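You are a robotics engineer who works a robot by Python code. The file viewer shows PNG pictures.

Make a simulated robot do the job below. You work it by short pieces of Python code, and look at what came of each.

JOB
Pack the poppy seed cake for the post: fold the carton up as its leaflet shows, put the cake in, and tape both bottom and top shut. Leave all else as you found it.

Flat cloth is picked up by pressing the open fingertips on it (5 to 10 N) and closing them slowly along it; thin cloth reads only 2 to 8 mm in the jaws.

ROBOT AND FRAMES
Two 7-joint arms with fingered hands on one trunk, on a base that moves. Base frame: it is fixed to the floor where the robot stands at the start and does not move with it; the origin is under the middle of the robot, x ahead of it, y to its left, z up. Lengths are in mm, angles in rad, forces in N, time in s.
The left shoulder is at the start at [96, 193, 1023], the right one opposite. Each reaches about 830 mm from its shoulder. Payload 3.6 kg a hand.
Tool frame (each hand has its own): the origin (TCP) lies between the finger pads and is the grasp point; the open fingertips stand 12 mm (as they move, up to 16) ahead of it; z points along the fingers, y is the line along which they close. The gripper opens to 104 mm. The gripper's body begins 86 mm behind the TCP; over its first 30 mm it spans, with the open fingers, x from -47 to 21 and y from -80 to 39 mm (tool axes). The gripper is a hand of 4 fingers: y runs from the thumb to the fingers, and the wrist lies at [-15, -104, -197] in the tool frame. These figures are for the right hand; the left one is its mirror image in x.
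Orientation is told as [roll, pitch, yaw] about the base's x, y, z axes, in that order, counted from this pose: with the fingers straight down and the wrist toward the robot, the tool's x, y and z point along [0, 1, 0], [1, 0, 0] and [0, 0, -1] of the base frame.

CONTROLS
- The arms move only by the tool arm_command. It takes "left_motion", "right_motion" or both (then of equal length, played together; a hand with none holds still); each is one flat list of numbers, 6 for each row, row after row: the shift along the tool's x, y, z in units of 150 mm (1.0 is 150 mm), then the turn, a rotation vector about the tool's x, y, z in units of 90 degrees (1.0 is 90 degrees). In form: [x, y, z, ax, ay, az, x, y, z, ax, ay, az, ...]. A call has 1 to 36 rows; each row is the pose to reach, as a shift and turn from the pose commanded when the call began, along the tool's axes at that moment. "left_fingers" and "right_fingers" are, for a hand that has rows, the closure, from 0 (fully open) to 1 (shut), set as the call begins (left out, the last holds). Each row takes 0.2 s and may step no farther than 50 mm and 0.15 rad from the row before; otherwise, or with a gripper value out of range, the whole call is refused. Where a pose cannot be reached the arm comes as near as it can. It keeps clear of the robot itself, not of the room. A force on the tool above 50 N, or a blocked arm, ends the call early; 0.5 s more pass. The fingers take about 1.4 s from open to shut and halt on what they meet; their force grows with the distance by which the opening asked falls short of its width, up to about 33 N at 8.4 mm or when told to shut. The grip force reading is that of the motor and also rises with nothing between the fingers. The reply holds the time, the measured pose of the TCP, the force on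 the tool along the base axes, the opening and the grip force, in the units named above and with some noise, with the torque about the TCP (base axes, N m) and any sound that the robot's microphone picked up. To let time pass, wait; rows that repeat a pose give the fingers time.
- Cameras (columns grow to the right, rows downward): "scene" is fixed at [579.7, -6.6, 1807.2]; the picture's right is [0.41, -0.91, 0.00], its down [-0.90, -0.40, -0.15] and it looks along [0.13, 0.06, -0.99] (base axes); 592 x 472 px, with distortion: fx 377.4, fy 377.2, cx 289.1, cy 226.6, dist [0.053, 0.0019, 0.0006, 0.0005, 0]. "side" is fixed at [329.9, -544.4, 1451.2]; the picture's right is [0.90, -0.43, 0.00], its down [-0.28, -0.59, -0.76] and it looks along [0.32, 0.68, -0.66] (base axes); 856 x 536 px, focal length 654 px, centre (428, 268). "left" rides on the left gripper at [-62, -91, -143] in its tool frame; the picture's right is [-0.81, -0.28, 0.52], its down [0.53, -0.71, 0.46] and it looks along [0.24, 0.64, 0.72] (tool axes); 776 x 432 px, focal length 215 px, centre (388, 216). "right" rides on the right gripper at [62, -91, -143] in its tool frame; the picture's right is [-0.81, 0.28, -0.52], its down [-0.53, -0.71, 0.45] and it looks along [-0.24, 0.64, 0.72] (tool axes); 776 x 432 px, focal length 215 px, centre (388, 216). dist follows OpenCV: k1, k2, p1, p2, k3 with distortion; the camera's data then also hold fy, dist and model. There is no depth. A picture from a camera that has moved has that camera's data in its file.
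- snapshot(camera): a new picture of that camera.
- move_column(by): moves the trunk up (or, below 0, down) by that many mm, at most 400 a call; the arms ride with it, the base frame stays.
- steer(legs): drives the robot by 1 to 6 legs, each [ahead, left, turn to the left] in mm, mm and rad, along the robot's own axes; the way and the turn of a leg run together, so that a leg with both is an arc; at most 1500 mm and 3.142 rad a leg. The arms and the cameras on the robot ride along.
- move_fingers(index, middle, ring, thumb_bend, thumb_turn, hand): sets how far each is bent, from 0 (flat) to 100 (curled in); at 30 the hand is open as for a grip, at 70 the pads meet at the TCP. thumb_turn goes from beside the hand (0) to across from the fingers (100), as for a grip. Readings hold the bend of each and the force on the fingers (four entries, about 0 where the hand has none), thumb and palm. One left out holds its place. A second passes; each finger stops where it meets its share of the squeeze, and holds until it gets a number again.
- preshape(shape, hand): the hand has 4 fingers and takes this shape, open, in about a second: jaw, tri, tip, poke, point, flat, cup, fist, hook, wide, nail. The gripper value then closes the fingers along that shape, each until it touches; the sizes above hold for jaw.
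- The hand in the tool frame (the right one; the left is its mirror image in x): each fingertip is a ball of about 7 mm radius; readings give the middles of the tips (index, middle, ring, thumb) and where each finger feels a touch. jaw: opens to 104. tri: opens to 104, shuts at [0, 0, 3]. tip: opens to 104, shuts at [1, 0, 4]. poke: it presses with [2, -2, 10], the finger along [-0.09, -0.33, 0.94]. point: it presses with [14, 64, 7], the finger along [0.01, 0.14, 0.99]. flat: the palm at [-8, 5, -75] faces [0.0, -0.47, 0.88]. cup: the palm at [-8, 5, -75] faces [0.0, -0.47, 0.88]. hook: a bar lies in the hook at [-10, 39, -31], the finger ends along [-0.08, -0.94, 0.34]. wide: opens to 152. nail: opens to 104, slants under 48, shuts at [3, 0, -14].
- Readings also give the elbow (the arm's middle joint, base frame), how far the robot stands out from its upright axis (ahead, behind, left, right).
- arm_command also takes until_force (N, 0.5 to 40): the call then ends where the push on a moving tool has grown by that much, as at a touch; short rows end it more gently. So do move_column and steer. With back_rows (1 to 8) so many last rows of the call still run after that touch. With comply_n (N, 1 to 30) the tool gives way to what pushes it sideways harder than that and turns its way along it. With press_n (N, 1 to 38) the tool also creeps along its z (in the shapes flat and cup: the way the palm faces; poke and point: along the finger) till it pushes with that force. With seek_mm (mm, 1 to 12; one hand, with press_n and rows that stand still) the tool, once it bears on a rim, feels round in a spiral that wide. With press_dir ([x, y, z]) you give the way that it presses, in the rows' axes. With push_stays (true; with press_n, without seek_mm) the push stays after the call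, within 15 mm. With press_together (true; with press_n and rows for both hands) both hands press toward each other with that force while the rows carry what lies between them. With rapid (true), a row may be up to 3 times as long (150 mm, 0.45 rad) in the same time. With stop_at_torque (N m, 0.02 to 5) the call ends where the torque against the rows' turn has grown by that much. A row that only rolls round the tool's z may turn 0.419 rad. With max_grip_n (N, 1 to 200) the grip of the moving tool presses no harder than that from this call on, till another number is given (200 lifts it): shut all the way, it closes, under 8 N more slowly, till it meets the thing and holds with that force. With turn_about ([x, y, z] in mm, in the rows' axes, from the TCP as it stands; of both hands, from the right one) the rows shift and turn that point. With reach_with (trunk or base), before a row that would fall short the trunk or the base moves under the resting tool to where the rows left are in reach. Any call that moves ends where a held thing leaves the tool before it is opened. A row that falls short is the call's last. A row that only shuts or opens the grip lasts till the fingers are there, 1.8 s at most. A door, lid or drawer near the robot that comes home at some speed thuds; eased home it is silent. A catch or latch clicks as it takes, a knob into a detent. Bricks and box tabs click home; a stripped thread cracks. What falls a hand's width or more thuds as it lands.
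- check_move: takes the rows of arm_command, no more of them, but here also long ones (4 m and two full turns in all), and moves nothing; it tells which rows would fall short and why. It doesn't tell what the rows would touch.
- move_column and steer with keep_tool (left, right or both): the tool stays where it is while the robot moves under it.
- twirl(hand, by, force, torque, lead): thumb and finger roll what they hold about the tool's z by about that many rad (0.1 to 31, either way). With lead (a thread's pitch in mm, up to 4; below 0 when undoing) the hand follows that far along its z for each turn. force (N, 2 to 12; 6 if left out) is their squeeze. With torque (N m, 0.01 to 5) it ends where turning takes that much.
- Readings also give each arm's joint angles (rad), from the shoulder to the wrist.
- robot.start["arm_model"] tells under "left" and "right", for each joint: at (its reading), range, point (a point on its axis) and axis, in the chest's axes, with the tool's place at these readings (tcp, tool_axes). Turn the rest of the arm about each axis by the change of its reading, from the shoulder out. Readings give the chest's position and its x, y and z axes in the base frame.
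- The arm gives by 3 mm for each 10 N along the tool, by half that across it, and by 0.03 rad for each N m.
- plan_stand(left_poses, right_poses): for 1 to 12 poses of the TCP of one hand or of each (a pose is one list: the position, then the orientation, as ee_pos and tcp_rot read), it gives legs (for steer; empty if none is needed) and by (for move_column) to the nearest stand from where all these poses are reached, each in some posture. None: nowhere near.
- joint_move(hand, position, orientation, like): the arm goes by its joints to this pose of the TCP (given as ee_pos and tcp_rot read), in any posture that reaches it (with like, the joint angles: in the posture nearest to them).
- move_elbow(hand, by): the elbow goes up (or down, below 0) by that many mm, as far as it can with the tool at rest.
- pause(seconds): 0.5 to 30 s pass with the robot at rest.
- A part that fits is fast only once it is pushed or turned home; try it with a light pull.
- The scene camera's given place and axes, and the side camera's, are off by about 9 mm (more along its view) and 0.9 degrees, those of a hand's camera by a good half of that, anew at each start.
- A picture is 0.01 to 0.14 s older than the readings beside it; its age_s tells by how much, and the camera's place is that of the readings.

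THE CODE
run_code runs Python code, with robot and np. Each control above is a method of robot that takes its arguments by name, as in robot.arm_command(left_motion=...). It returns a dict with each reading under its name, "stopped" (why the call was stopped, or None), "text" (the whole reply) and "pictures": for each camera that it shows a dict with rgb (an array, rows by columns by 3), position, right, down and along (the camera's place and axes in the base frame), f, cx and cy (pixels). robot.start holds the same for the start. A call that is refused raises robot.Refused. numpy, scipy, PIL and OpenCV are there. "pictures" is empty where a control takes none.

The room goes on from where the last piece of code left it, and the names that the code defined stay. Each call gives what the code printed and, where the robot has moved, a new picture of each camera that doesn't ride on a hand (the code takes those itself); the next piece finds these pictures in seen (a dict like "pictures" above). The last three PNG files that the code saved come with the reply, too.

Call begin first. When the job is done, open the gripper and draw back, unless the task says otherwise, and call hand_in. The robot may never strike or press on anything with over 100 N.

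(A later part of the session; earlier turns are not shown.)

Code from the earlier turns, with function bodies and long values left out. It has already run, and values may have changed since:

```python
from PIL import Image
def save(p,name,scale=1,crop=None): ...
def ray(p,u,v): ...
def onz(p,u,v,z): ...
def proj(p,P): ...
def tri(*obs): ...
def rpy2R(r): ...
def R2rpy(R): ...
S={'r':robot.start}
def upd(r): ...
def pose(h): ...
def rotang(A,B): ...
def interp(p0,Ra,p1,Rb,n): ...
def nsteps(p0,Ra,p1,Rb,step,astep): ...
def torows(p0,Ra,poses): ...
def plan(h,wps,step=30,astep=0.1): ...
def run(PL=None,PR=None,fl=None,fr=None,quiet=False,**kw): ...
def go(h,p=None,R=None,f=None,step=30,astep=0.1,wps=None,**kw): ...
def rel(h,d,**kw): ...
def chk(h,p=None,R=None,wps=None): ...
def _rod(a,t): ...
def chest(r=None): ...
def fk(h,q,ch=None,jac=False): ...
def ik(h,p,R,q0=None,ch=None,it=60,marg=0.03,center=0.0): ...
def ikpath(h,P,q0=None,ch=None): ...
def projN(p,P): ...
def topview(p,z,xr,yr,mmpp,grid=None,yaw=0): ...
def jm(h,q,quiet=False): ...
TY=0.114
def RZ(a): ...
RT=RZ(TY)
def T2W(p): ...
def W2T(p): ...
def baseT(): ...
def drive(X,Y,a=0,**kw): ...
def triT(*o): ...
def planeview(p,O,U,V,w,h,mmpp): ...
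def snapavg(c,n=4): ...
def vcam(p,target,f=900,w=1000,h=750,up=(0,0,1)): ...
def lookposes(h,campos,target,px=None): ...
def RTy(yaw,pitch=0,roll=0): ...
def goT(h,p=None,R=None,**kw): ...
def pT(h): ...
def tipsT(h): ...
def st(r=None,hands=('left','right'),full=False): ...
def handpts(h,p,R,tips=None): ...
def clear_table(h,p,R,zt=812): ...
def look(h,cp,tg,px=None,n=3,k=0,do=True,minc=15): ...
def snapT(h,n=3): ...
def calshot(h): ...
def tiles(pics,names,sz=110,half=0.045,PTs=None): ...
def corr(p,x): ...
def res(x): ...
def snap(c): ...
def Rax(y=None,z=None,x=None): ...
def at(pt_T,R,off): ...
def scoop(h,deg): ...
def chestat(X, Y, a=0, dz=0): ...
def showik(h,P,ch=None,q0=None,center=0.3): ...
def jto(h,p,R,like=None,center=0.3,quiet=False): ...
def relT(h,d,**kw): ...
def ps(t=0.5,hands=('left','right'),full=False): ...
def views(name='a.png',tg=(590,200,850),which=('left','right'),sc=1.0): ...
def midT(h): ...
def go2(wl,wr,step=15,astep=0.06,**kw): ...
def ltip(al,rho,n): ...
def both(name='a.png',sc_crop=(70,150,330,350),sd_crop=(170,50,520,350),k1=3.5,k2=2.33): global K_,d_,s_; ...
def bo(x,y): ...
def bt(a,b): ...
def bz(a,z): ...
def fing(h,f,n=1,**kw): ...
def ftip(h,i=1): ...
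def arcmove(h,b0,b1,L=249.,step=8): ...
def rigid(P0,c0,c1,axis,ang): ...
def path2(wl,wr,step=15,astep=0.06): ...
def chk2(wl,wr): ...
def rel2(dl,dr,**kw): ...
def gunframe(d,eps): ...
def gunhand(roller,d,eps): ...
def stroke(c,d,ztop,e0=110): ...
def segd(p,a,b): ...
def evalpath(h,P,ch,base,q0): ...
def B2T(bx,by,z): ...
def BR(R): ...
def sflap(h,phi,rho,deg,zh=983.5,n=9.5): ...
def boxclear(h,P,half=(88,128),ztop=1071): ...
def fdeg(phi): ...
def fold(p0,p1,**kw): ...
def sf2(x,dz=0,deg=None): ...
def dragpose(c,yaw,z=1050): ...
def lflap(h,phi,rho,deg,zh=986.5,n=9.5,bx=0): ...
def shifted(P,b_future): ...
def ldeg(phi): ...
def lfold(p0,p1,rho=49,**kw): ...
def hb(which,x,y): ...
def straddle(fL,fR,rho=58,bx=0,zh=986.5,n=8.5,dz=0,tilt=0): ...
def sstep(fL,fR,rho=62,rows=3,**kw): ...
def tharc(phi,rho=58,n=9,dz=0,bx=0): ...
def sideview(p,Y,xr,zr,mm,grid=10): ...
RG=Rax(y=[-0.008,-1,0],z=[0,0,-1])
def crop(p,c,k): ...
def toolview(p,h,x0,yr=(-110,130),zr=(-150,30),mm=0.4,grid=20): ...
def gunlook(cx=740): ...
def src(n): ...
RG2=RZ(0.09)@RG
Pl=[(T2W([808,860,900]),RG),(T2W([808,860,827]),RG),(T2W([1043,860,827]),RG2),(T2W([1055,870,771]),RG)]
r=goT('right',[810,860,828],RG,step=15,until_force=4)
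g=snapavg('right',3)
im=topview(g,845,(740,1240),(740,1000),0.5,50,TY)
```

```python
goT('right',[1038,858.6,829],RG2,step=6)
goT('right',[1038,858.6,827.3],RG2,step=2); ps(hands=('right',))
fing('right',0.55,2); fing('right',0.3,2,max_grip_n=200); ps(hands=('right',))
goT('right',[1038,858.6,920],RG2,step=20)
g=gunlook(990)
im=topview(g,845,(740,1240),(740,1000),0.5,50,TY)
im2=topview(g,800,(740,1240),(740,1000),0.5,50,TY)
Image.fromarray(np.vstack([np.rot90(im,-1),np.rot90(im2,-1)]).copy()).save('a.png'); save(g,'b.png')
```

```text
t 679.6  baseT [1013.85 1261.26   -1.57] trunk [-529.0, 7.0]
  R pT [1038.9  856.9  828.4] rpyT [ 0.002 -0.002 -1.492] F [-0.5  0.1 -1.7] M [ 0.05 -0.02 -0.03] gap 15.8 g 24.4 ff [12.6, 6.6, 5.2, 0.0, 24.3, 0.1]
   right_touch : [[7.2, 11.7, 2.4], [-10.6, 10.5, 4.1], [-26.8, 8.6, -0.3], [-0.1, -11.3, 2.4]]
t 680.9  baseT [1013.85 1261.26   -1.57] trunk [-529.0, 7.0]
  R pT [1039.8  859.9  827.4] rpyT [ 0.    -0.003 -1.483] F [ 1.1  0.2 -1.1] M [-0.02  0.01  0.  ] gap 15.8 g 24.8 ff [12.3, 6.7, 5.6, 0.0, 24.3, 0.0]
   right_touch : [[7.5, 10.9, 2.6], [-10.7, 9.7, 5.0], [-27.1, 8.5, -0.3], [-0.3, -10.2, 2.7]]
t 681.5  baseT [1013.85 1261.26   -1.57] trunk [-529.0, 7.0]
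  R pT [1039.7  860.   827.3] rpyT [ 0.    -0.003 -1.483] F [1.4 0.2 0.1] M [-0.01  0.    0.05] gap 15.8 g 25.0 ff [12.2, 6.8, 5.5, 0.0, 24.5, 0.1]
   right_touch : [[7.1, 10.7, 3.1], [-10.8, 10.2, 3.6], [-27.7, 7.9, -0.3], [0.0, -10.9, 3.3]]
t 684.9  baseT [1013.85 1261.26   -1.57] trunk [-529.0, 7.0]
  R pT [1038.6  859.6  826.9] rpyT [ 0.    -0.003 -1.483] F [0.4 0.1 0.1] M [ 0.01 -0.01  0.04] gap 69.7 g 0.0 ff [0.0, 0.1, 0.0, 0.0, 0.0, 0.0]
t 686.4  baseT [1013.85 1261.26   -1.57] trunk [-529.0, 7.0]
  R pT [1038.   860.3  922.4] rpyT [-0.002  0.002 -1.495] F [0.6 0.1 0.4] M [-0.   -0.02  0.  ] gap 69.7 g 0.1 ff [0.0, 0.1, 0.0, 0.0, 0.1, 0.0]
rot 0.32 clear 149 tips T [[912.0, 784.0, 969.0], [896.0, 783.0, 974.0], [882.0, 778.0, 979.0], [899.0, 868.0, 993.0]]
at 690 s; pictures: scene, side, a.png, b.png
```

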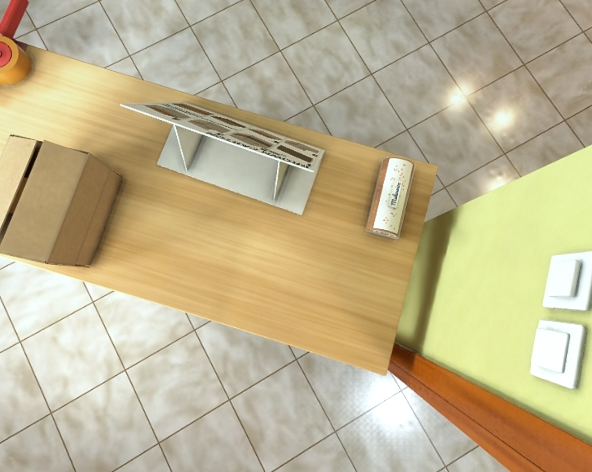

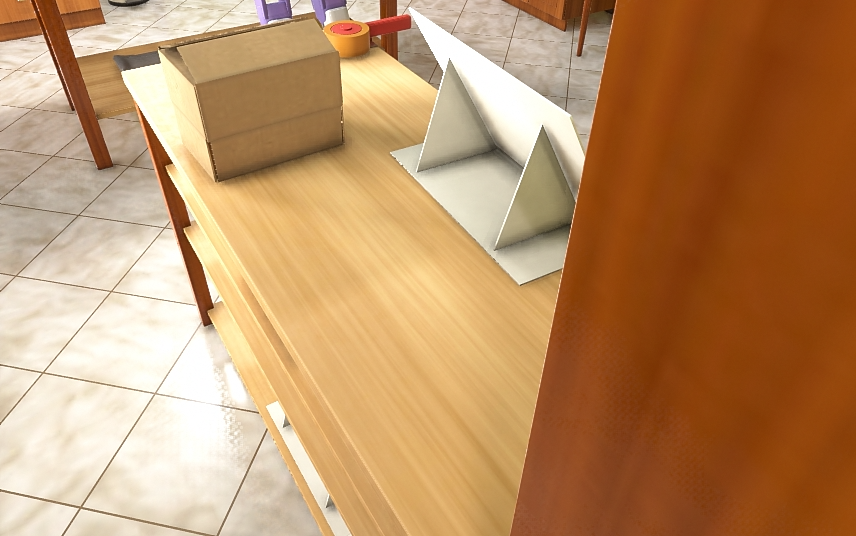

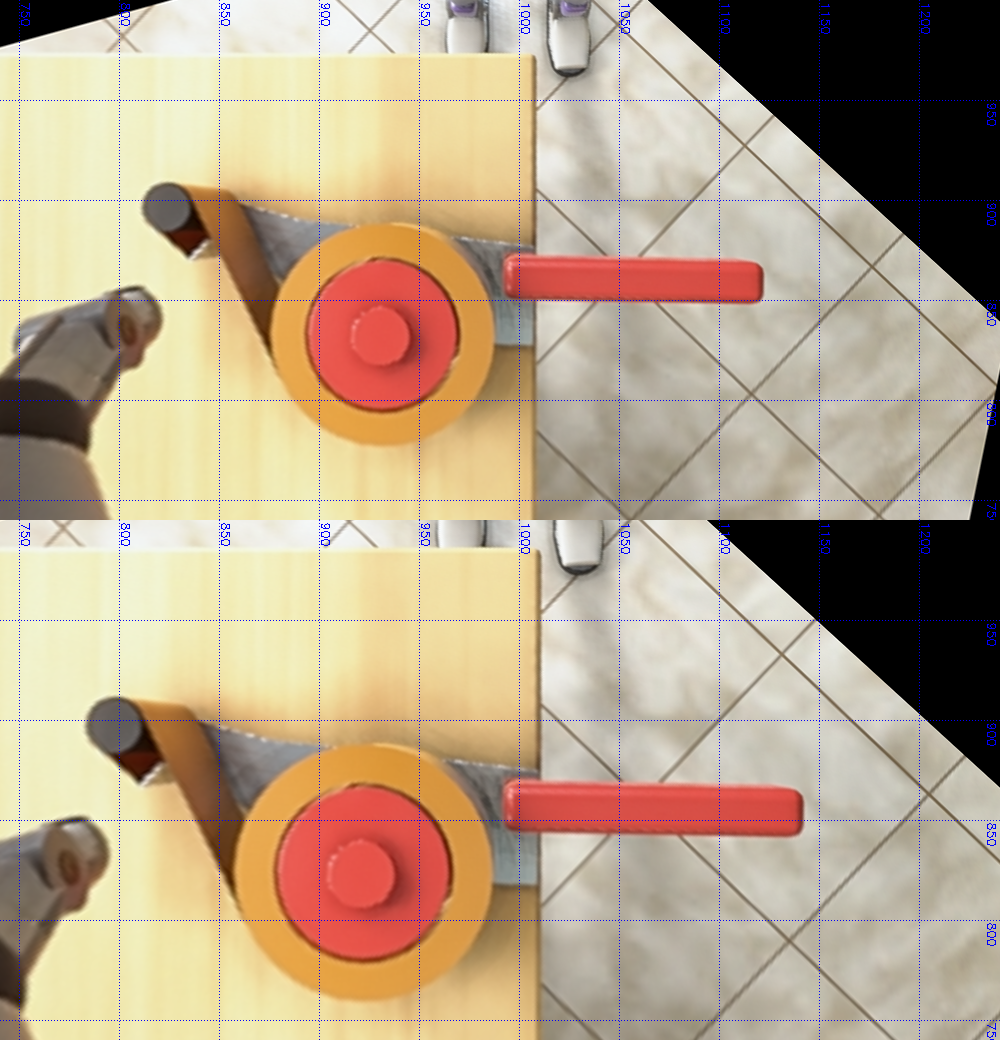

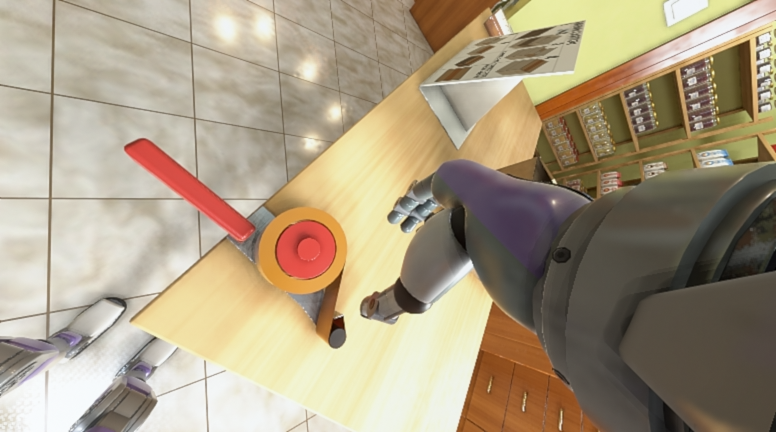

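```python
RP=Rax(y=[-0.02,-1,0],z=[0,0,-1])
goT('right',[1060,872,900],RP,f=0.15)
r=goT('right',[1060,872,790],RP,step=15,until_force=2.5)
ps(hands=('right',))
o=lookposes('left',T2W([1290,865,830]),T2W([1060,865,815]),(520,235))
for x in o[:6]:
    print(round(x[0],2),W2T(x[1]).round(),x[3].round(2),W2T(x[4][3]).round(),W2T(x[4][5]).round())
g=snapavg('right',2); save(g,'b.png')
```

```text
t 693.5  baseT [1013.85 1261.26   -1.57] trunk [-529.0, 7.0]
  R pT [1060.7  871.3  898.1] rpyT [-0.002 -0.001 -1.589] F [-0.3 -0.4  0.4] M [-0.01  0.01 -0.02] gap 86.1 g 0.1 ff [0.0, 0.0, 0.1, 0.0, 0.0, 0.0]
t 698.3  baseT [1013.85 1261.26   -1.57] trunk [-529.0, 7.0]
  R pT [1061.   871.5  790.5] rpyT [ 0.    -0.001 -1.589] F [0.4 0.7 0.7] M [-0.03  0.02  0.  ] gap 86.1 g 0.1 ff [0.0, 0.1, 0.0, 0.0, 0.0, 0.0]
t 698.9  baseT [1013.85 1261.26   -1.57] trunk [-529.0, 7.0]
  R pT [1060.8  871.6  790.5] rpyT [ 0.    -0.001 -1.589] F [ 0.1  0.1 -0. ] M [-0.01  0.02  0.  ] gap 86.1 g 0.0 ff [0.0, 0.0, 0.0, 0.0, 0.0, 0.1]
2.61 [1141.  953.  780.] [ 0.6   0.32 -0.45  0.32  1.74 -1.57  0.61] [1296. 1101. 1048.] [1359.  930.  823.]
2.74 [1140.  958.  793.] [ 0.5   0.38 -0.44  0.56  1.75 -1.6   0.88] [1312. 1129. 1039.] [1358.  931.  833.]
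2.87 [1139.  961.  807.] [ 0.46  0.41 -0.43  0.68  1.77 -1.64  1.09] [1321. 1142. 1037.] [1358.  931.  843.]
3.0 [1138.  962.  822.] [ 0.43  0.43 -0.41  0.76  1.78 -1.68  1.29] [1327. 1150. 1036.] [1357.  929.  852.]
3.13 [1137.  960.  836.] [ 0.41  0.43 -0.39  0.83  1.8  -1.73  1.48] [1330. 1155. 1036.] [1356.  925.  861.]
at 700 s; pictures: scene, side, b.png
```

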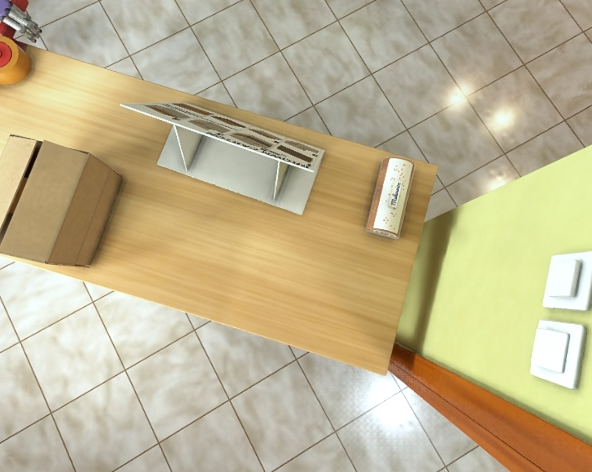

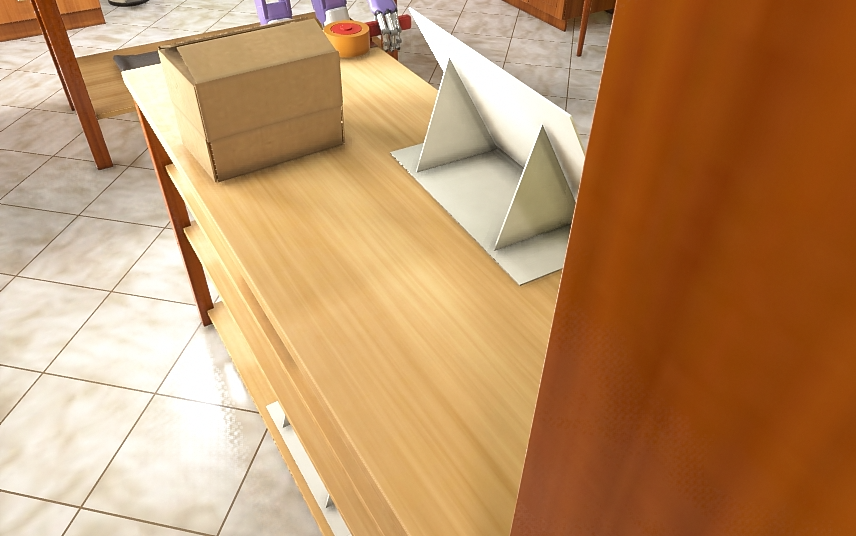

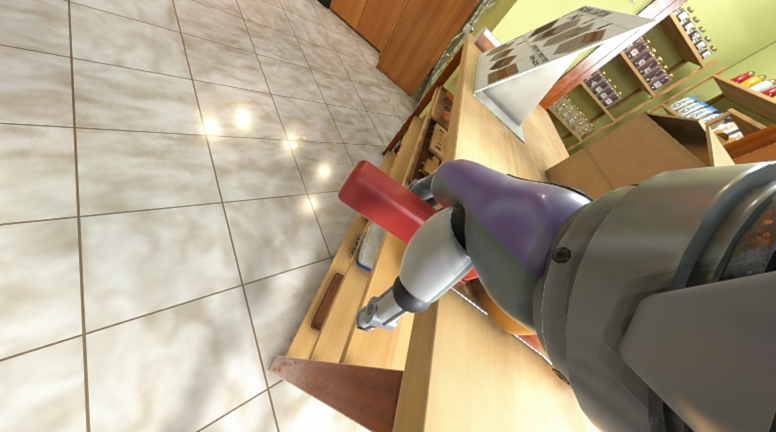

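```python
for cp in ([1280,865,880],[1280,865,930],[1300,865,850]):
  for px in ((560,100),(600,200),(520,330),(450,80),(680,300)):
    o=lookposes('left',T2W(cp),T2W([1060,865,815]),px)
    if o:
        x=o[0]; print(cp,px,round(x[0],2),W2T(x[1]).round(),x[3].round(2),W2T(x[4][3]).round(),W2T(x[4][5]).round())
```

```text
[1280, 865, 880] (560, 100) 0.5 [1190.  742.  784.] [ 0.9   0.27 -0.36  0.19  1.85 -1.08 -1.95] [1284. 1027. 1104.] [1353.  818.  917.]
[1280, 865, 880] (600, 200) 0.97 [1146.  745.  898.] [ 0.88  0.26 -0.18  0.22  2.09 -1.54 -2.43] [1286. 1031. 1101.] [1356.  820.  915.]
[1280, 865, 880] (520, 330) 1.73 [1162.  833.  747.] [ 0.51  0.3  -0.21  0.54  1.75 -0.98 -0.1 ] [1295. 1121. 1037.] [1348.  917.  839.]
[1280, 865, 880] (450, 80) 0.83 [1181.  767.  765.] [ 0.86  0.3  -0.55  0.41  1.67 -1.09 -1.92] [1287. 1038. 1094.] [1325.  800.  933.]
[1280, 865, 880] (680, 300) 1.16 [1212.  799.  726.] [ 0.66  0.31 -0.21  0.36  1.71 -0.86 -0.67] [1298. 1084. 1060.] [1369.  889.  858.]
[1280, 865, 930] (560, 100) 0.51 [1220.  757.  798.] [ 0.7   0.48 -0.52  0.86  1.54 -0.93 -1.22] [1340. 1084. 1079.] [1350.  816.  971.]
[1280, 865, 930] (600, 200) 0.46 [1195.  744.  827.] [ 0.68  0.41 -0.36  0.73  1.83 -0.99 -1.37] [1325. 1084. 1071.] [1365.  826.  946.]
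[1280, 865, 930] (520, 330) 1.02 [1161.  771.  833.] [ 0.83  0.28 -0.26  0.19  2.04 -1.24 -1.16] [1289. 1044. 1089.] [1363.  850.  887.]
[1280, 865, 930] (450, 80) 0.87 [1216.  794.  777.] [ 0.82  0.43 -0.67  0.73  1.42 -1.13 -1.33] [1322. 1056. 1092.] [1323.  792.  974.]
[1280, 865, 930] (680, 300) 0.56 [1196.  724.  856.] [ 0.64  0.35 -0.18  0.68  2.02 -0.99 -1.43] [1313. 1091. 1060.] [1372.  843.  924.]
[1300, 865, 850] (560, 100) 1.02 [1181.  733.  879.] [ 0.73  0.3  -0.08  0.45  2.07 -1.41 -2.65] [1300. 1067. 1073.] [1374.  843.  906.]
[1300, 865, 850] (600, 200) 2.34 [1188.  979.  766.] [ 0.68  0.36 -0.53  0.28  1.54 -1.6   0.4 ] [1306. 1084. 1063.] [1384.  909.  846.]
[1300, 865, 850] (520, 330) 2.06 [1165.  863.  730.] [ 0.64  0.27 -0.19  0.19  1.73 -1.11  0.02] [1286. 1087. 1053.] [1358.  933.  819.]
[1300, 865, 850] (450, 80) 0.9 [1180.  746.  787.] [ 0.9   0.27 -0.37  0.19  1.84 -1.19 -2.47] [1281. 1027. 1104.] [1349.  817.  916.]
[1300, 865, 850] (680, 300) 1.84 [1212.  905.  697.] [ 0.59  0.35 -0.28  0.41  1.36 -1.12  0.17] [1308. 1104. 1051.] [1381.  915.  844.]
at 700 s; pictures: none, as the robot has not moved
```

```python
o=lookposes('left',T2W([1280,865,890]),T2W([1060,865,815]),(570,130)); x=o[0]; print(x[0],W2T(x[1]),x[3])
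go('left',x[1],x[2]); robot.pause(seconds=0.5)
g=snapavg('left',3); save(g,'b.png')
def tv(g,x0=10):
    return toolview(g,'right',x0,yr=(-100,110),zr=(-130,40),mm=0.3,grid=20)
Image.fromarray(np.hstack([tv(g,10),tv(g,62)])).save('a.png')
```

```text
0.49677166999851524 [1187.598  743.922  793.17 ] [ 0.873  0.292 -0.358  0.262  1.864 -1.095 -1.834]
t 705.5  baseT [1013.85 1261.26   -1.57] trunk [-529.0, 7.0]
  L pT [1186.6  744.9  792.9] rpyT [-0.193 -0.458 -2.442] F [ 0.5  0.  -0.1] M [ 0.03 -0.04  0.02] gap 97.9 g 0.0 ff [0.0, 0.0, 0.0, 0.0, 0.0, 0.0]
at 706 s; pictures: scene, side, b.png, a.png
```

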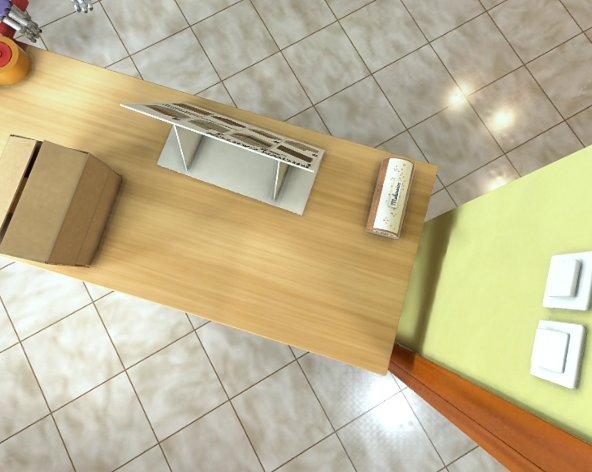

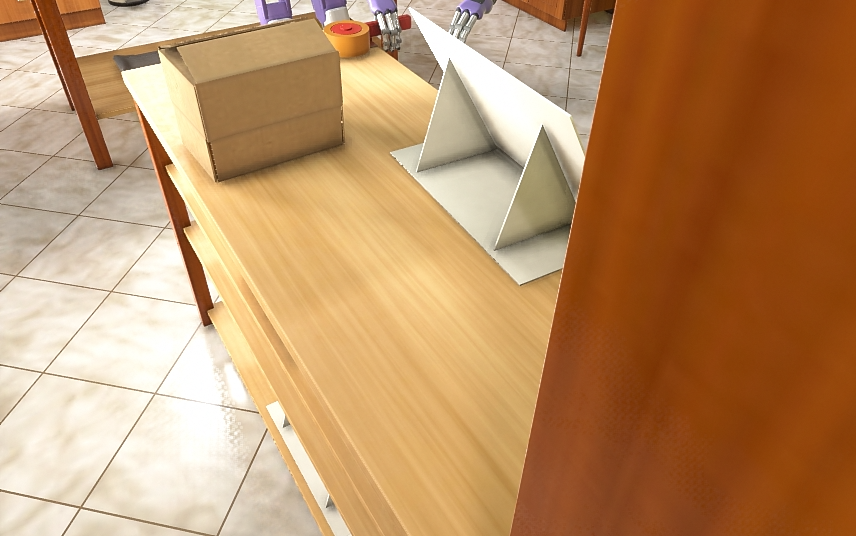

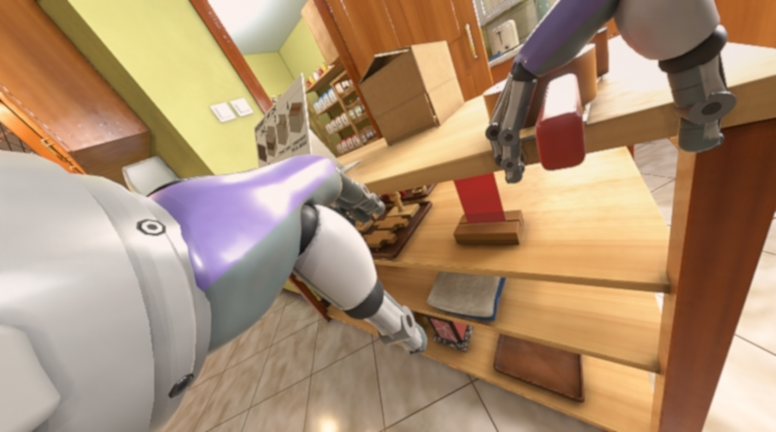

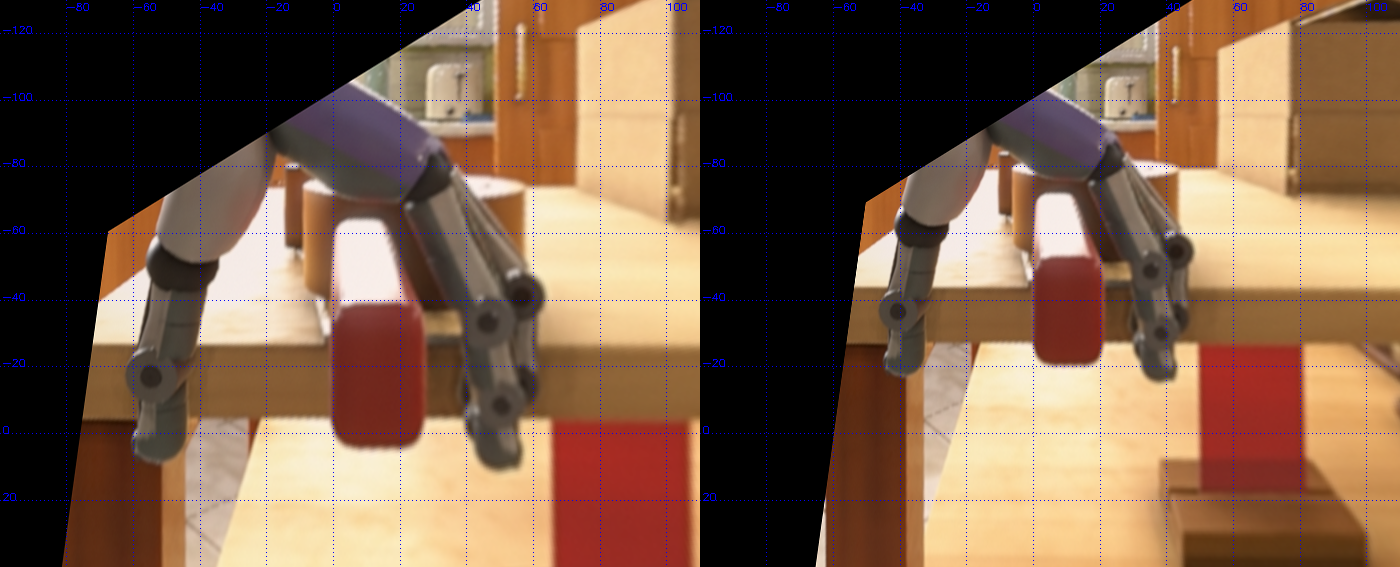

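```python
r=goT('right',[1060,869,774],RP,step=4,until_force=1.5)
ps(hands=('right',))
def mf(h,**kw):
    r=upd(robot.move_fingers(hand=h,**kw)); print('bend',r[h+'_bend'],'ff',r[h+'_finger forces'],'tips',r[h+'_fingertips'],'F',np.round(r[h+'_force'],1),'M',r[h+'_moment'],r.get(h+'_touch')); return r
g0=snapavg('left',2)
mf('right',index=62,middle=62,ring=62)
g1=snapavg('left',2)
mf('right',index=75,middle=75,ring=75)
g2=snapavg('left',2)
def tv(g,x0=10): return toolview(g,'right',x0,yr=(-70,80),zr=(-110,30),mm=0.3,grid=20)
Image.fromarray(np.vstack([np.hstack([tv(g,8) for g in (g0,g1,g2)]),np.hstack([tv(g,62) for g in (g0,g1,g2)])])).save('a.png')
```

```text
t 709.7  baseT [1013.85 1261.26   -1.57] trunk [-529.0, 7.0]
  R pT [1057.9  871.1  772.7] rpyT [ 0.    -0.001 -1.587] F [ 1.4 -0.7  1.6] M [-0.02  0.02  0.05] gap 86.1 g 0.1 ff [0.1, 0.0, 0.0, 0.0, 0.0, 1.1]
t 710.3  baseT [1013.85 1261.26   -1.57] trunk [-529.0, 7.0]
  R pT [1057.9  871.2  772.9] rpyT [ 0.    -0.001 -1.589] F [0.1 0.1 0.8] M [-0.04  0.01 -0.03] gap 86.1 g 0.1 ff [0.1, 0.0, 0.0, 0.0, 0.0, 0.8]
bend [65.0, 62.0, 62.0, 38.0, 99.0] ff [0.6, 0.0, 0.0, 0.0, 0.1, 0.7] tips [[5.4, 15.0, 3.5], [-11.2, 17.4, 3.8], [-27.1, 17.7, 0.4], [0.0, -51.4, 2.5]] F [ 0.5 -0.2  0.4] M [0.0, 0.03, 0.02] [[10.3, 21.6, -71.6], None, None, None]
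bend [73.0, 75.0, 75.0, 42.0, 100.0] ff [0.0, 0.0, 0.0, 0.0, 0.1, 0.0] tips [[4.6, -0.6, -0.8], [-9.8, -2.7, -4.8], [-26.0, -4.3, -8.8], [0.0, -51.4, 2.5]] F [-0.1 -0.2 -0.7] M [-0.02, 0.0, 0.0] None
at 714 s; pictures: scene, side, a.png
```

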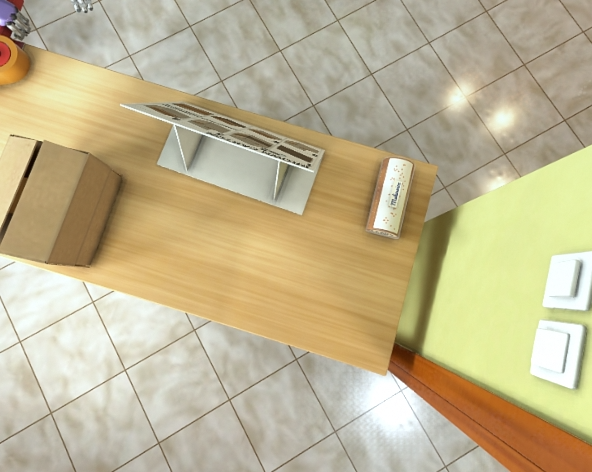

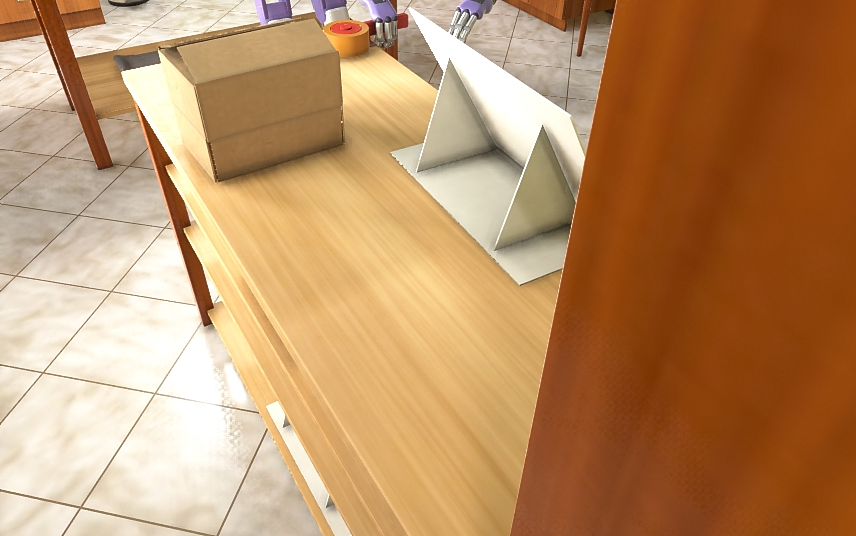

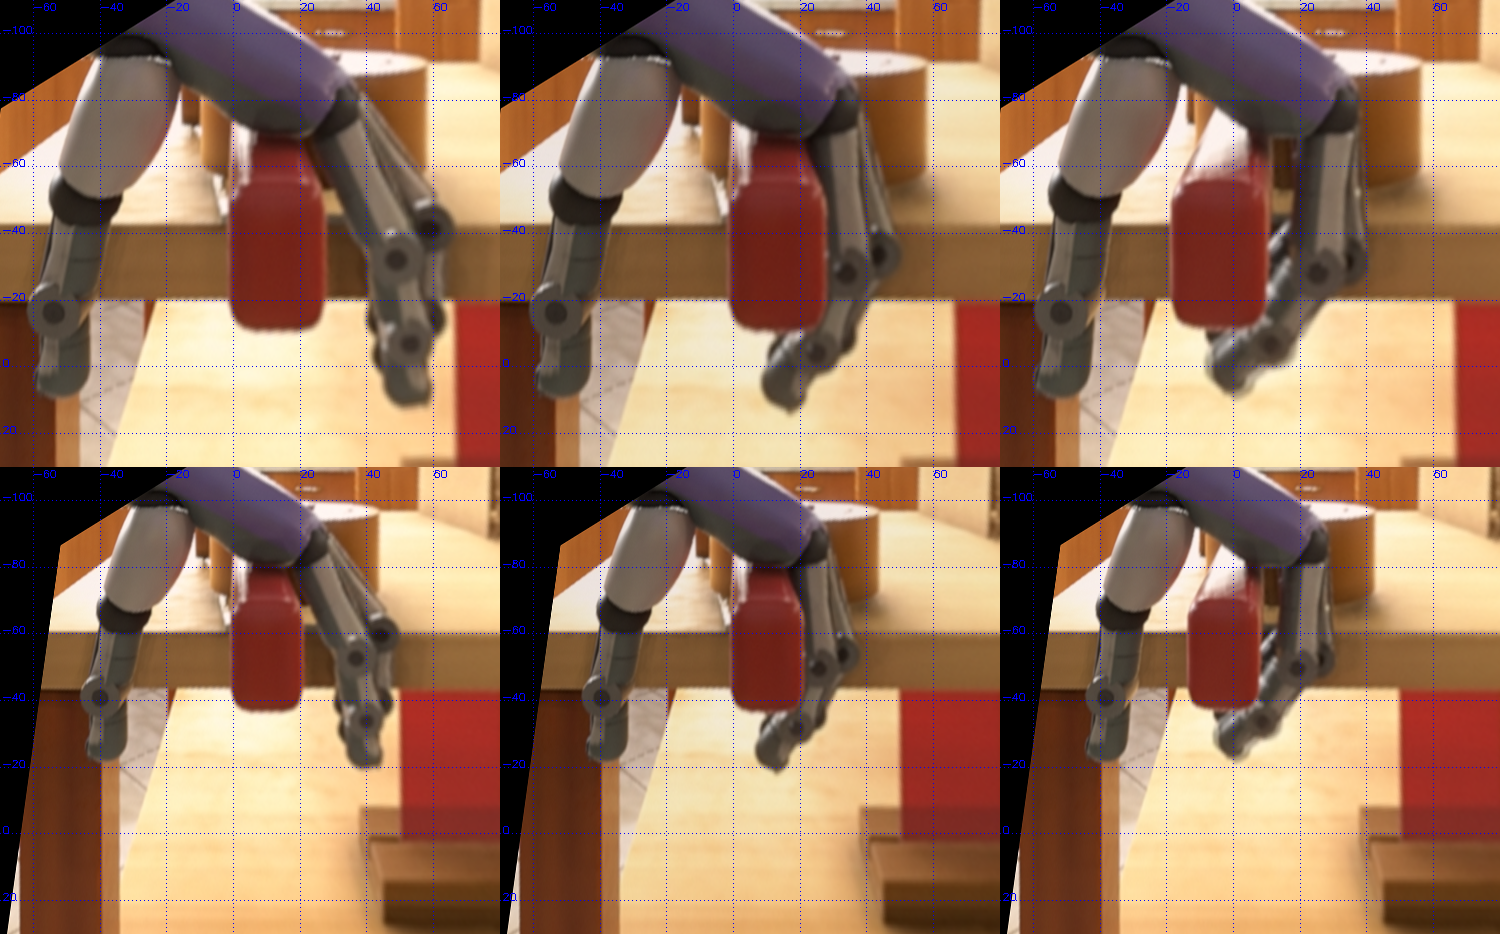

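```python
mf('right',index=83,middle=83,ring=83)
g0=snapavg('left',2)
mf('right',index=90,middle=90,ring=90)
g1=snapavg('left',2)
mf('right',index=100,middle=100,ring=100)
ps(1.0,hands=('right',))
g2=snapavg('left',2)
Image.fromarray(np.vstack([np.hstack([tv(g,8) for g in (g0,g1,g2)]),np.hstack([tv(g,62) for g in (g0,g1,g2)])])).save('a.png')
save(snap('right'),'b.png')
```

```text
bend [83.0, 83.0, 83.0, 34.0, 100.0] ff [0.0, 0.0, 0.0, 0.1, 0.0, 0.1] tips [[3.3, -15.3, -20.6], [-10.3, -12.8, -23.2], [-24.0, -14.6, -26.6], [0.0, -51.4, 2.5]] F [ 0.   0.3 -0.4] M [0.0, -0.01, 0.0] None
bend [90.0, 90.0, 90.0, 34.0, 100.0] ff [0.1, 6.8, 4.9, 0.0, 0.1, 10.4] tips [[3.8, -16.3, -38.5], [-9.8, -13.4, -39.9], [-25.8, -15.0, -43.4], [0.0, -51.4, 2.5]] F [ 1.1 -0.2  0.4] M [0.04, -0.09, -0.06] [None, [-8.2, -9.0, -41.9], [-26.5, -7.3, -42.1], None]
bend [92.0, 93.0, 93.0, 34.0, 100.0] ff [13.3, 10.9, 12.6, 0.0, 0.0, 32.9] tips [[4.1, -17.2, -43.7], [-10.6, -16.2, -44.3], [-23.7, -17.5, -50.6], [0.0, -51.4, 2.5]] F [ 0.5 -1.1  0.5] M [0.01, 0.01, 0.1] [[3.5, -13.0, -46.0], [-9.7, -11.7, -45.9], [-24.6, -10.2, -45.5], None]
t 721.4  baseT [1013.85 1261.26   -1.57] trunk [-529.0, 7.0]
  R pT [1059.1  869.4  773. ] rpyT [-0.001 -0.003 -1.589] F [ 0.9 -0.3  0.1] M [-0.04 -0.01  0.09] gap 43.1 g 34.8 ff [13.0, 10.9, 12.4, 0.0, 0.1, 32.5]
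   right_touch : [[3.8, -12.8, -45.7], [-9.9, -12.2, -45.4], [-23.8, -9.4, -46.3], None]
at 723 s; pictures: scene, side, a.png, b.png
```

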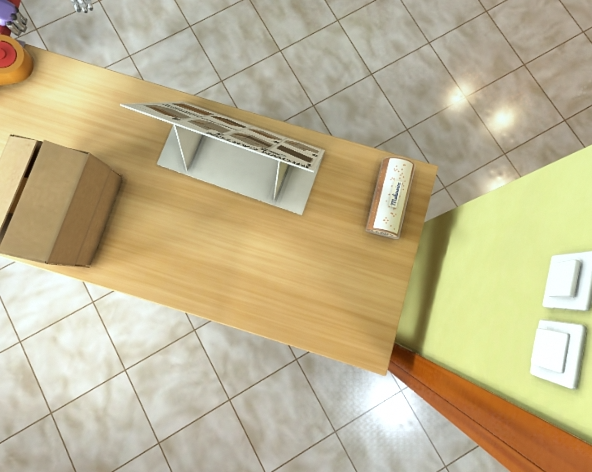

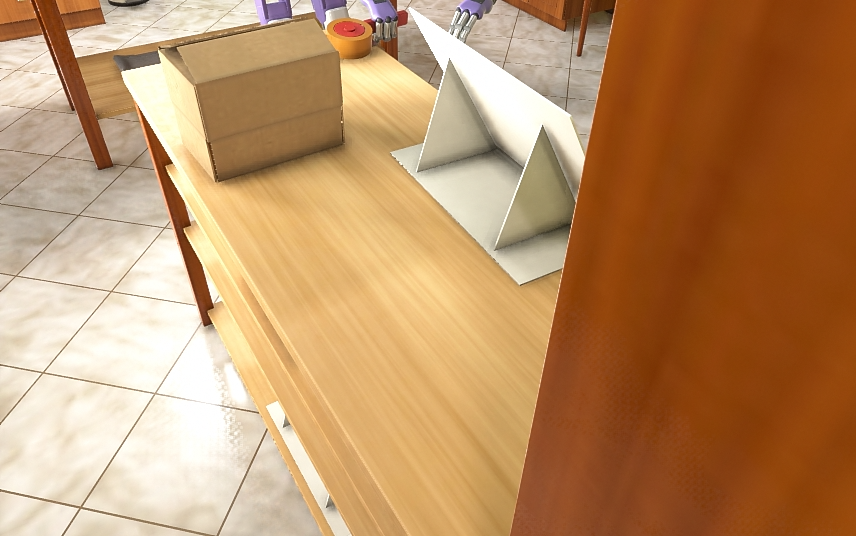

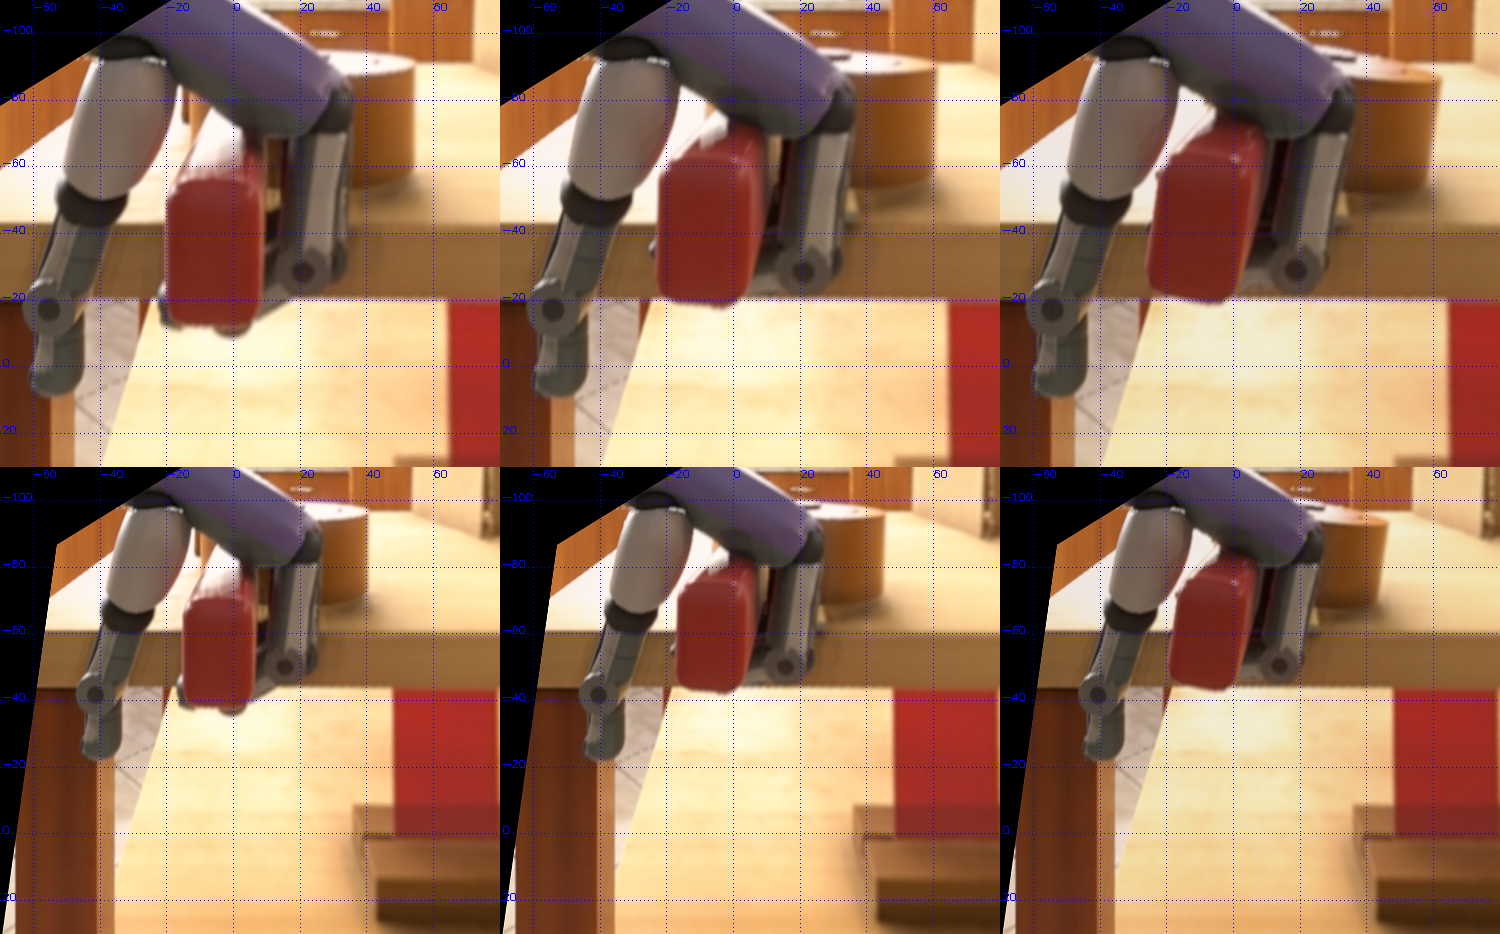

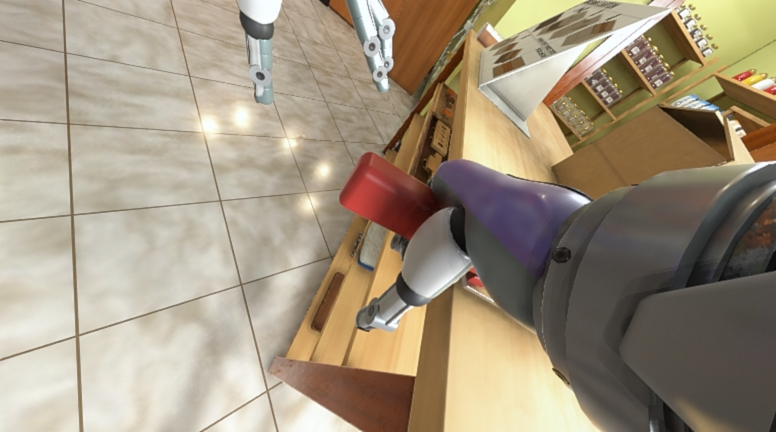

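```python
relT('right',[0,0,8],step=2); ps(hands=('right',))
g0=snapavg('left',2)
relT('right',[0,0,22],step=4); ps(1.0,hands=('right',))
g1=snapavg('left',2)
ps(3.0,hands=('right',))
g2=snapavg('left',2)
Image.fromarray(np.vstack([np.hstack([tv(g,62) for g in (g0,g1,g2)])])).save('a.png')
save(g2,'b.png')
print(S['r']['right_fingertips'],S['r']['right_bend'])
```

```text
t 726.2  baseT [1013.85 1261.26   -1.57] trunk [-529.0, 7.0]
  R pT [1059.4  870.5  782.9] rpyT [ 0.012  0.005 -1.593] F [-0.5  0.7 -3.6] M [ 0.13 -0.41 -0.02] gap 43.4 g 38.7 ff [14.6, 12.0, 16.3, 0.1, 0.0, 34.4]
   right_touch : [[3.7, -13.7, -47.8], [-9.6, -11.8, -46.0], [-24.2, -10.2, -46.2], None]
t 726.7  baseT [1013.85 1261.26   -1.57] trunk [-529.0, 7.0]
  R pT [1059.3  870.5  783. ] rpyT [ 0.012  0.005 -1.593] F [ 0.2 -0.1 -3.6] M [ 0.14 -0.42  0.03] gap 43.4 g 38.3 ff [14.5, 12.1, 16.3, 0.0, 0.1, 34.3]
   right_touch : [[3.7, -13.9, -45.8], [-10.0, -11.7, -45.9], [-23.9, -9.7, -46.6], None]
t 728.7  baseT [1013.85 1261.26   -1.57] trunk [-529.0, 7.0]
  R pT [1058.2  869.   804.3] rpyT [ 0.     0.    -1.594] F [-0.3 -0.6 -3.4] M [ 0.13 -0.45  0.01] gap 43.4 g 39.4 ff [14.5, 12.0, 17.4, 0.0, 0.1, 34.2]
   right_touch : [[5.1, -14.3, -46.7], [-9.3, -12.2, -45.5], [-24.2, -9.7, -46.4], None]
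t 729.7  baseT [1013.85 1261.26   -1.57] trunk [-529.0, 7.0]
  R pT [1058.2  869.   804.2] rpyT [ 0.     0.    -1.594] F [ 0.1 -0.1 -4.2] M [ 0.14 -0.45  0.01] gap 43.4 g 39.2 ff [14.6, 12.1, 17.3, 0.1, 0.1, 34.2]
   right_touch : [[4.8, -14.1, -46.9], [-9.4, -12.2, -45.9], [-24.2, -9.2, -45.7], None]
t 733.0  baseT [1013.85 1261.26   -1.57] trunk [-529.0, 7.0]
  R pT [1058.2  869.   804.2] rpyT [ 0.     0.    -1.594] F [-0.1 -0.  -4.3] M [ 0.17 -0.47 -0.02] gap 43.4 g 38.7 ff [14.5, 12.1, 17.4, 0.0, 0.0, 34.2]
   right_touch : [[4.8, -14.5, -47.2], [-10.3, -11.5, -46.1], [-24.0, -10.1, -45.8], None]
[[4.3, -18.0, -43.9], [-10.3, -15.7, -44.3], [-23.7, -17.5, -50.6], [0.0, -51.4, 2.5]] [93.0, 93.0, 93.0, 35.0, 100.0]
at 733 s; pictures: scene, side, a.png, b.png
```

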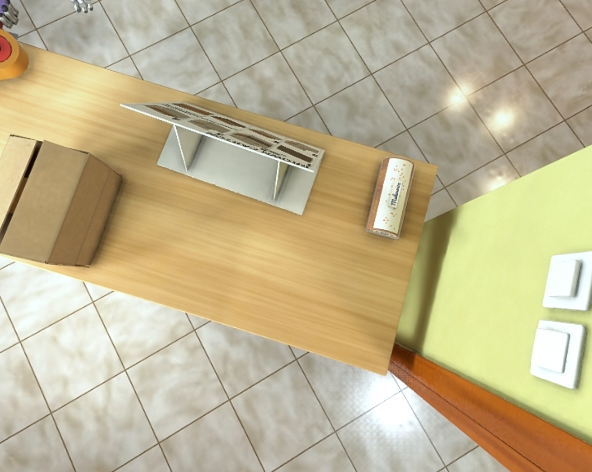

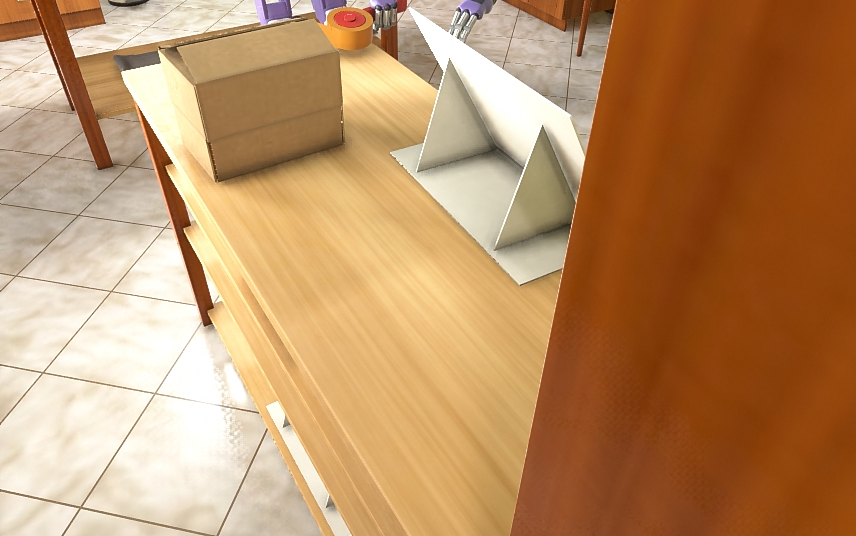

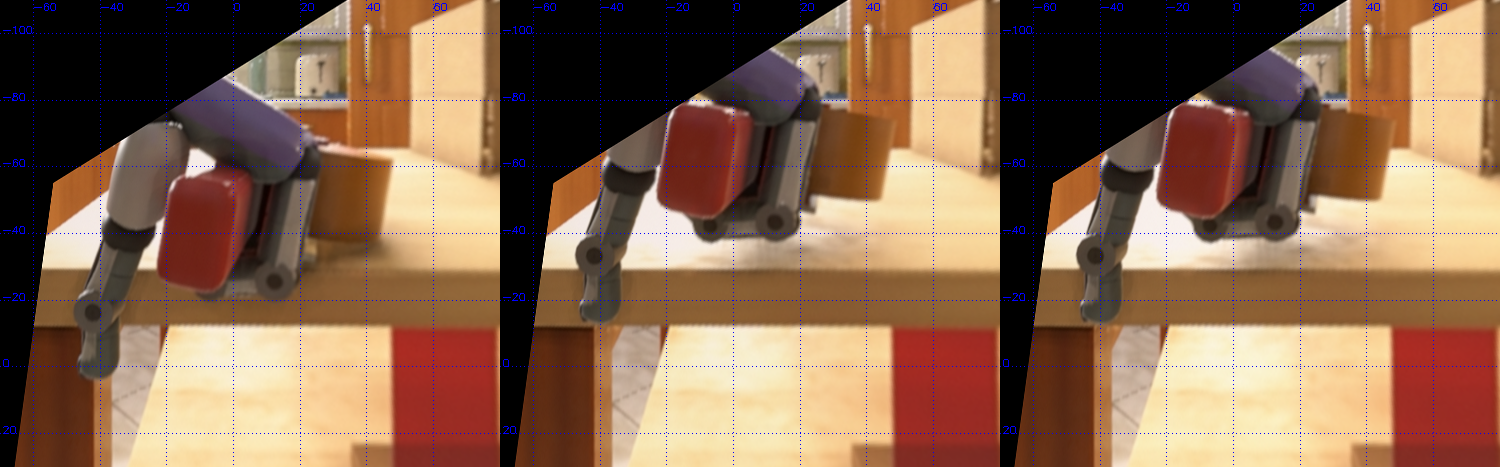

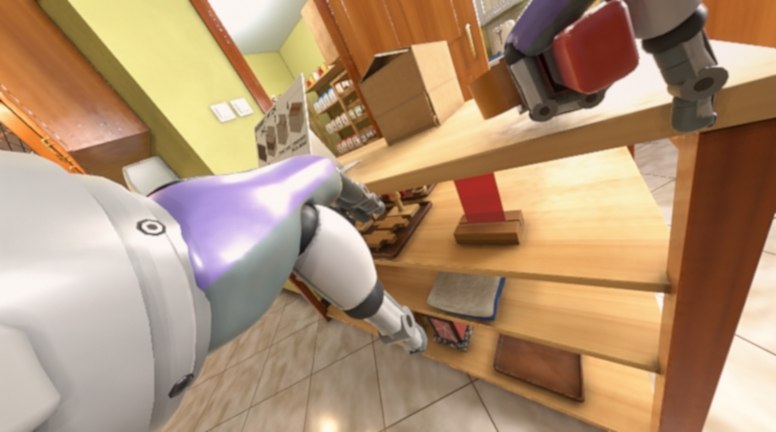

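```python
relT('right',[0,0,130],step=15)
goT('left',[1300,880,1050],RTy(-2.06,-0.45,0),step=30)
def setG(u,w,pt_tool,pt_gun):
    global GR,GP
    u=np.array(u,float); u/=np.linalg.norm(u); w=np.array(w,float); w-=u*(w@u); w/=np.linalg.norm(w); b=np.cross(w,u)
    GR=np.array([u,b,w]).T; GP=np.array(pt_tool,float)-GR@np.array(pt_gun,float); print('GP',GP.round(1),'GR',GR.round(3).tolist())
setG([1,-0.1,-0.01],[0,0.17,-0.985],[62,-10.5,-62],[292,-31,0])
def gunhand(roller,d,eps):
    u,b,w=gunframe(d,eps); Rw=RT@np.array([u,b,w]).T; R=Rw@GR.T
    return T2W(np.array(roller,float))-R@GP, R
def gunnow():
    p,R=pose('right'); return W2T(p+R@GP), RT.T@R@GR
print(gunnow())
# working pose in front of the robot (heading -Yt => travel d=+Yt)
b=baseT(); P=gunhand([b[0]-60,b[1]-420,960],[0,1],90)
Pl=plan('right',[P]); print(len(Pl))
showik('right',Pl[::3]+[Pl[-1]])
for p,R in Pl[::3]: print(W2T(p).round(),W2T(p+R@GP).round())
chk('right',*P)
```

```text
t 737.4  baseT [1013.85 1261.26   -1.57] trunk [-529.0, 7.0]
  R pT [1059.1  868.8  936.6] rpyT [ 0.002 -0.    -1.592] F [ 0.2  0.1 -3.5] M [ 0.12 -0.43 -0.02] gap 43.4 g 38.4 ff [14.1, 11.7, 18.7, 0.0, 0.0, 32.8]
   right_touch : [[4.1, -14.5, -46.8], [-10.6, -11.4, -46.3], [-24.1, -10.4, -46.6], None]
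t 740.5  baseT [1013.85 1261.26   -1.57] trunk [-529.0, 7.0]
  L pT [1302.1  876.1 1051. ] rpyT [-0.002 -0.448 -2.06 ] F [ 0.6 -0.5 -0.5] M [ 0.01 -0.04 -0.01] gap 98.0 g 0.0 ff [0.0, 0.0, 0.0, 0.0, 0.0, 0.1]
   right_touch : [[3.9, -14.8, -47.5], [-9.9, -12.1, -46.0], [-23.8, -9.9, -45.5], None]
GP [-231.6  -11.8  -64.3] GR [[0.995, -0.1, 0.007], [-0.099, -0.981, 0.169], [-0.01, -0.169, -0.986]]
(array([825.932, 887.069, 999.464]), array([[ 0.997, -0.077,  0.003],
       [ 0.076,  0.982, -0.171],
       [ 0.01 ,  0.171,  0.985]]))
16
r err 0.0 0.0 q [ 0.62  0.2  -0.95  1.97 -0.   -1.66  1.05] elb [ 786. 1096. 1038.] wr [1024.  971. 1146.]
r err 0.0 0.0 q [ 0.73  0.42 -0.95  2.1   0.28 -1.47  1.33] elb [ 720. 1074. 1070.] wr [ 965.  962. 1175.]
r err 0.0 0.0 q [ 0.71  0.55 -0.84  2.17  0.44 -1.23  1.46] elb [ 680. 1086. 1083.] wr [ 914.  954. 1191.]
r err 0.0 0.0 q [ 0.6   0.58 -0.64  2.19  0.57 -1.02  1.49] elb [ 668. 1111. 1074.] wr [ 873.  947. 1195.]
r err 0.0 0.0 q [ 0.5   0.52 -0.46  2.17  0.7  -0.85  1.48] elb [ 680. 1133. 1055.] wr [ 847.  940. 1192.]
r err 0.0 0.0 q [ 0.43  0.42 -0.33  2.13  0.81 -0.7   1.47] elb [ 706. 1144. 1037.] wr [ 837.  933. 1186.]
r err 0.0 0.0 q [ 0.43  0.4  -0.32  2.13  0.82 -0.72  1.45] elb [ 711. 1145. 1035.] wr [ 837.  933. 1186.]
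[1055.  865.  951.] [818. 886. 992.]
[1046.  851.  998.] [809. 880. 970.]
[1038.  837. 1046.] [821. 874. 950.]
[1030.  824. 1094.] [851. 866. 938.]
[1022.  810. 1141.] [897. 855. 940.]
[1014.  796. 1189.] [954. 841. 960.]
at 741 s; pictures: scene, side
```

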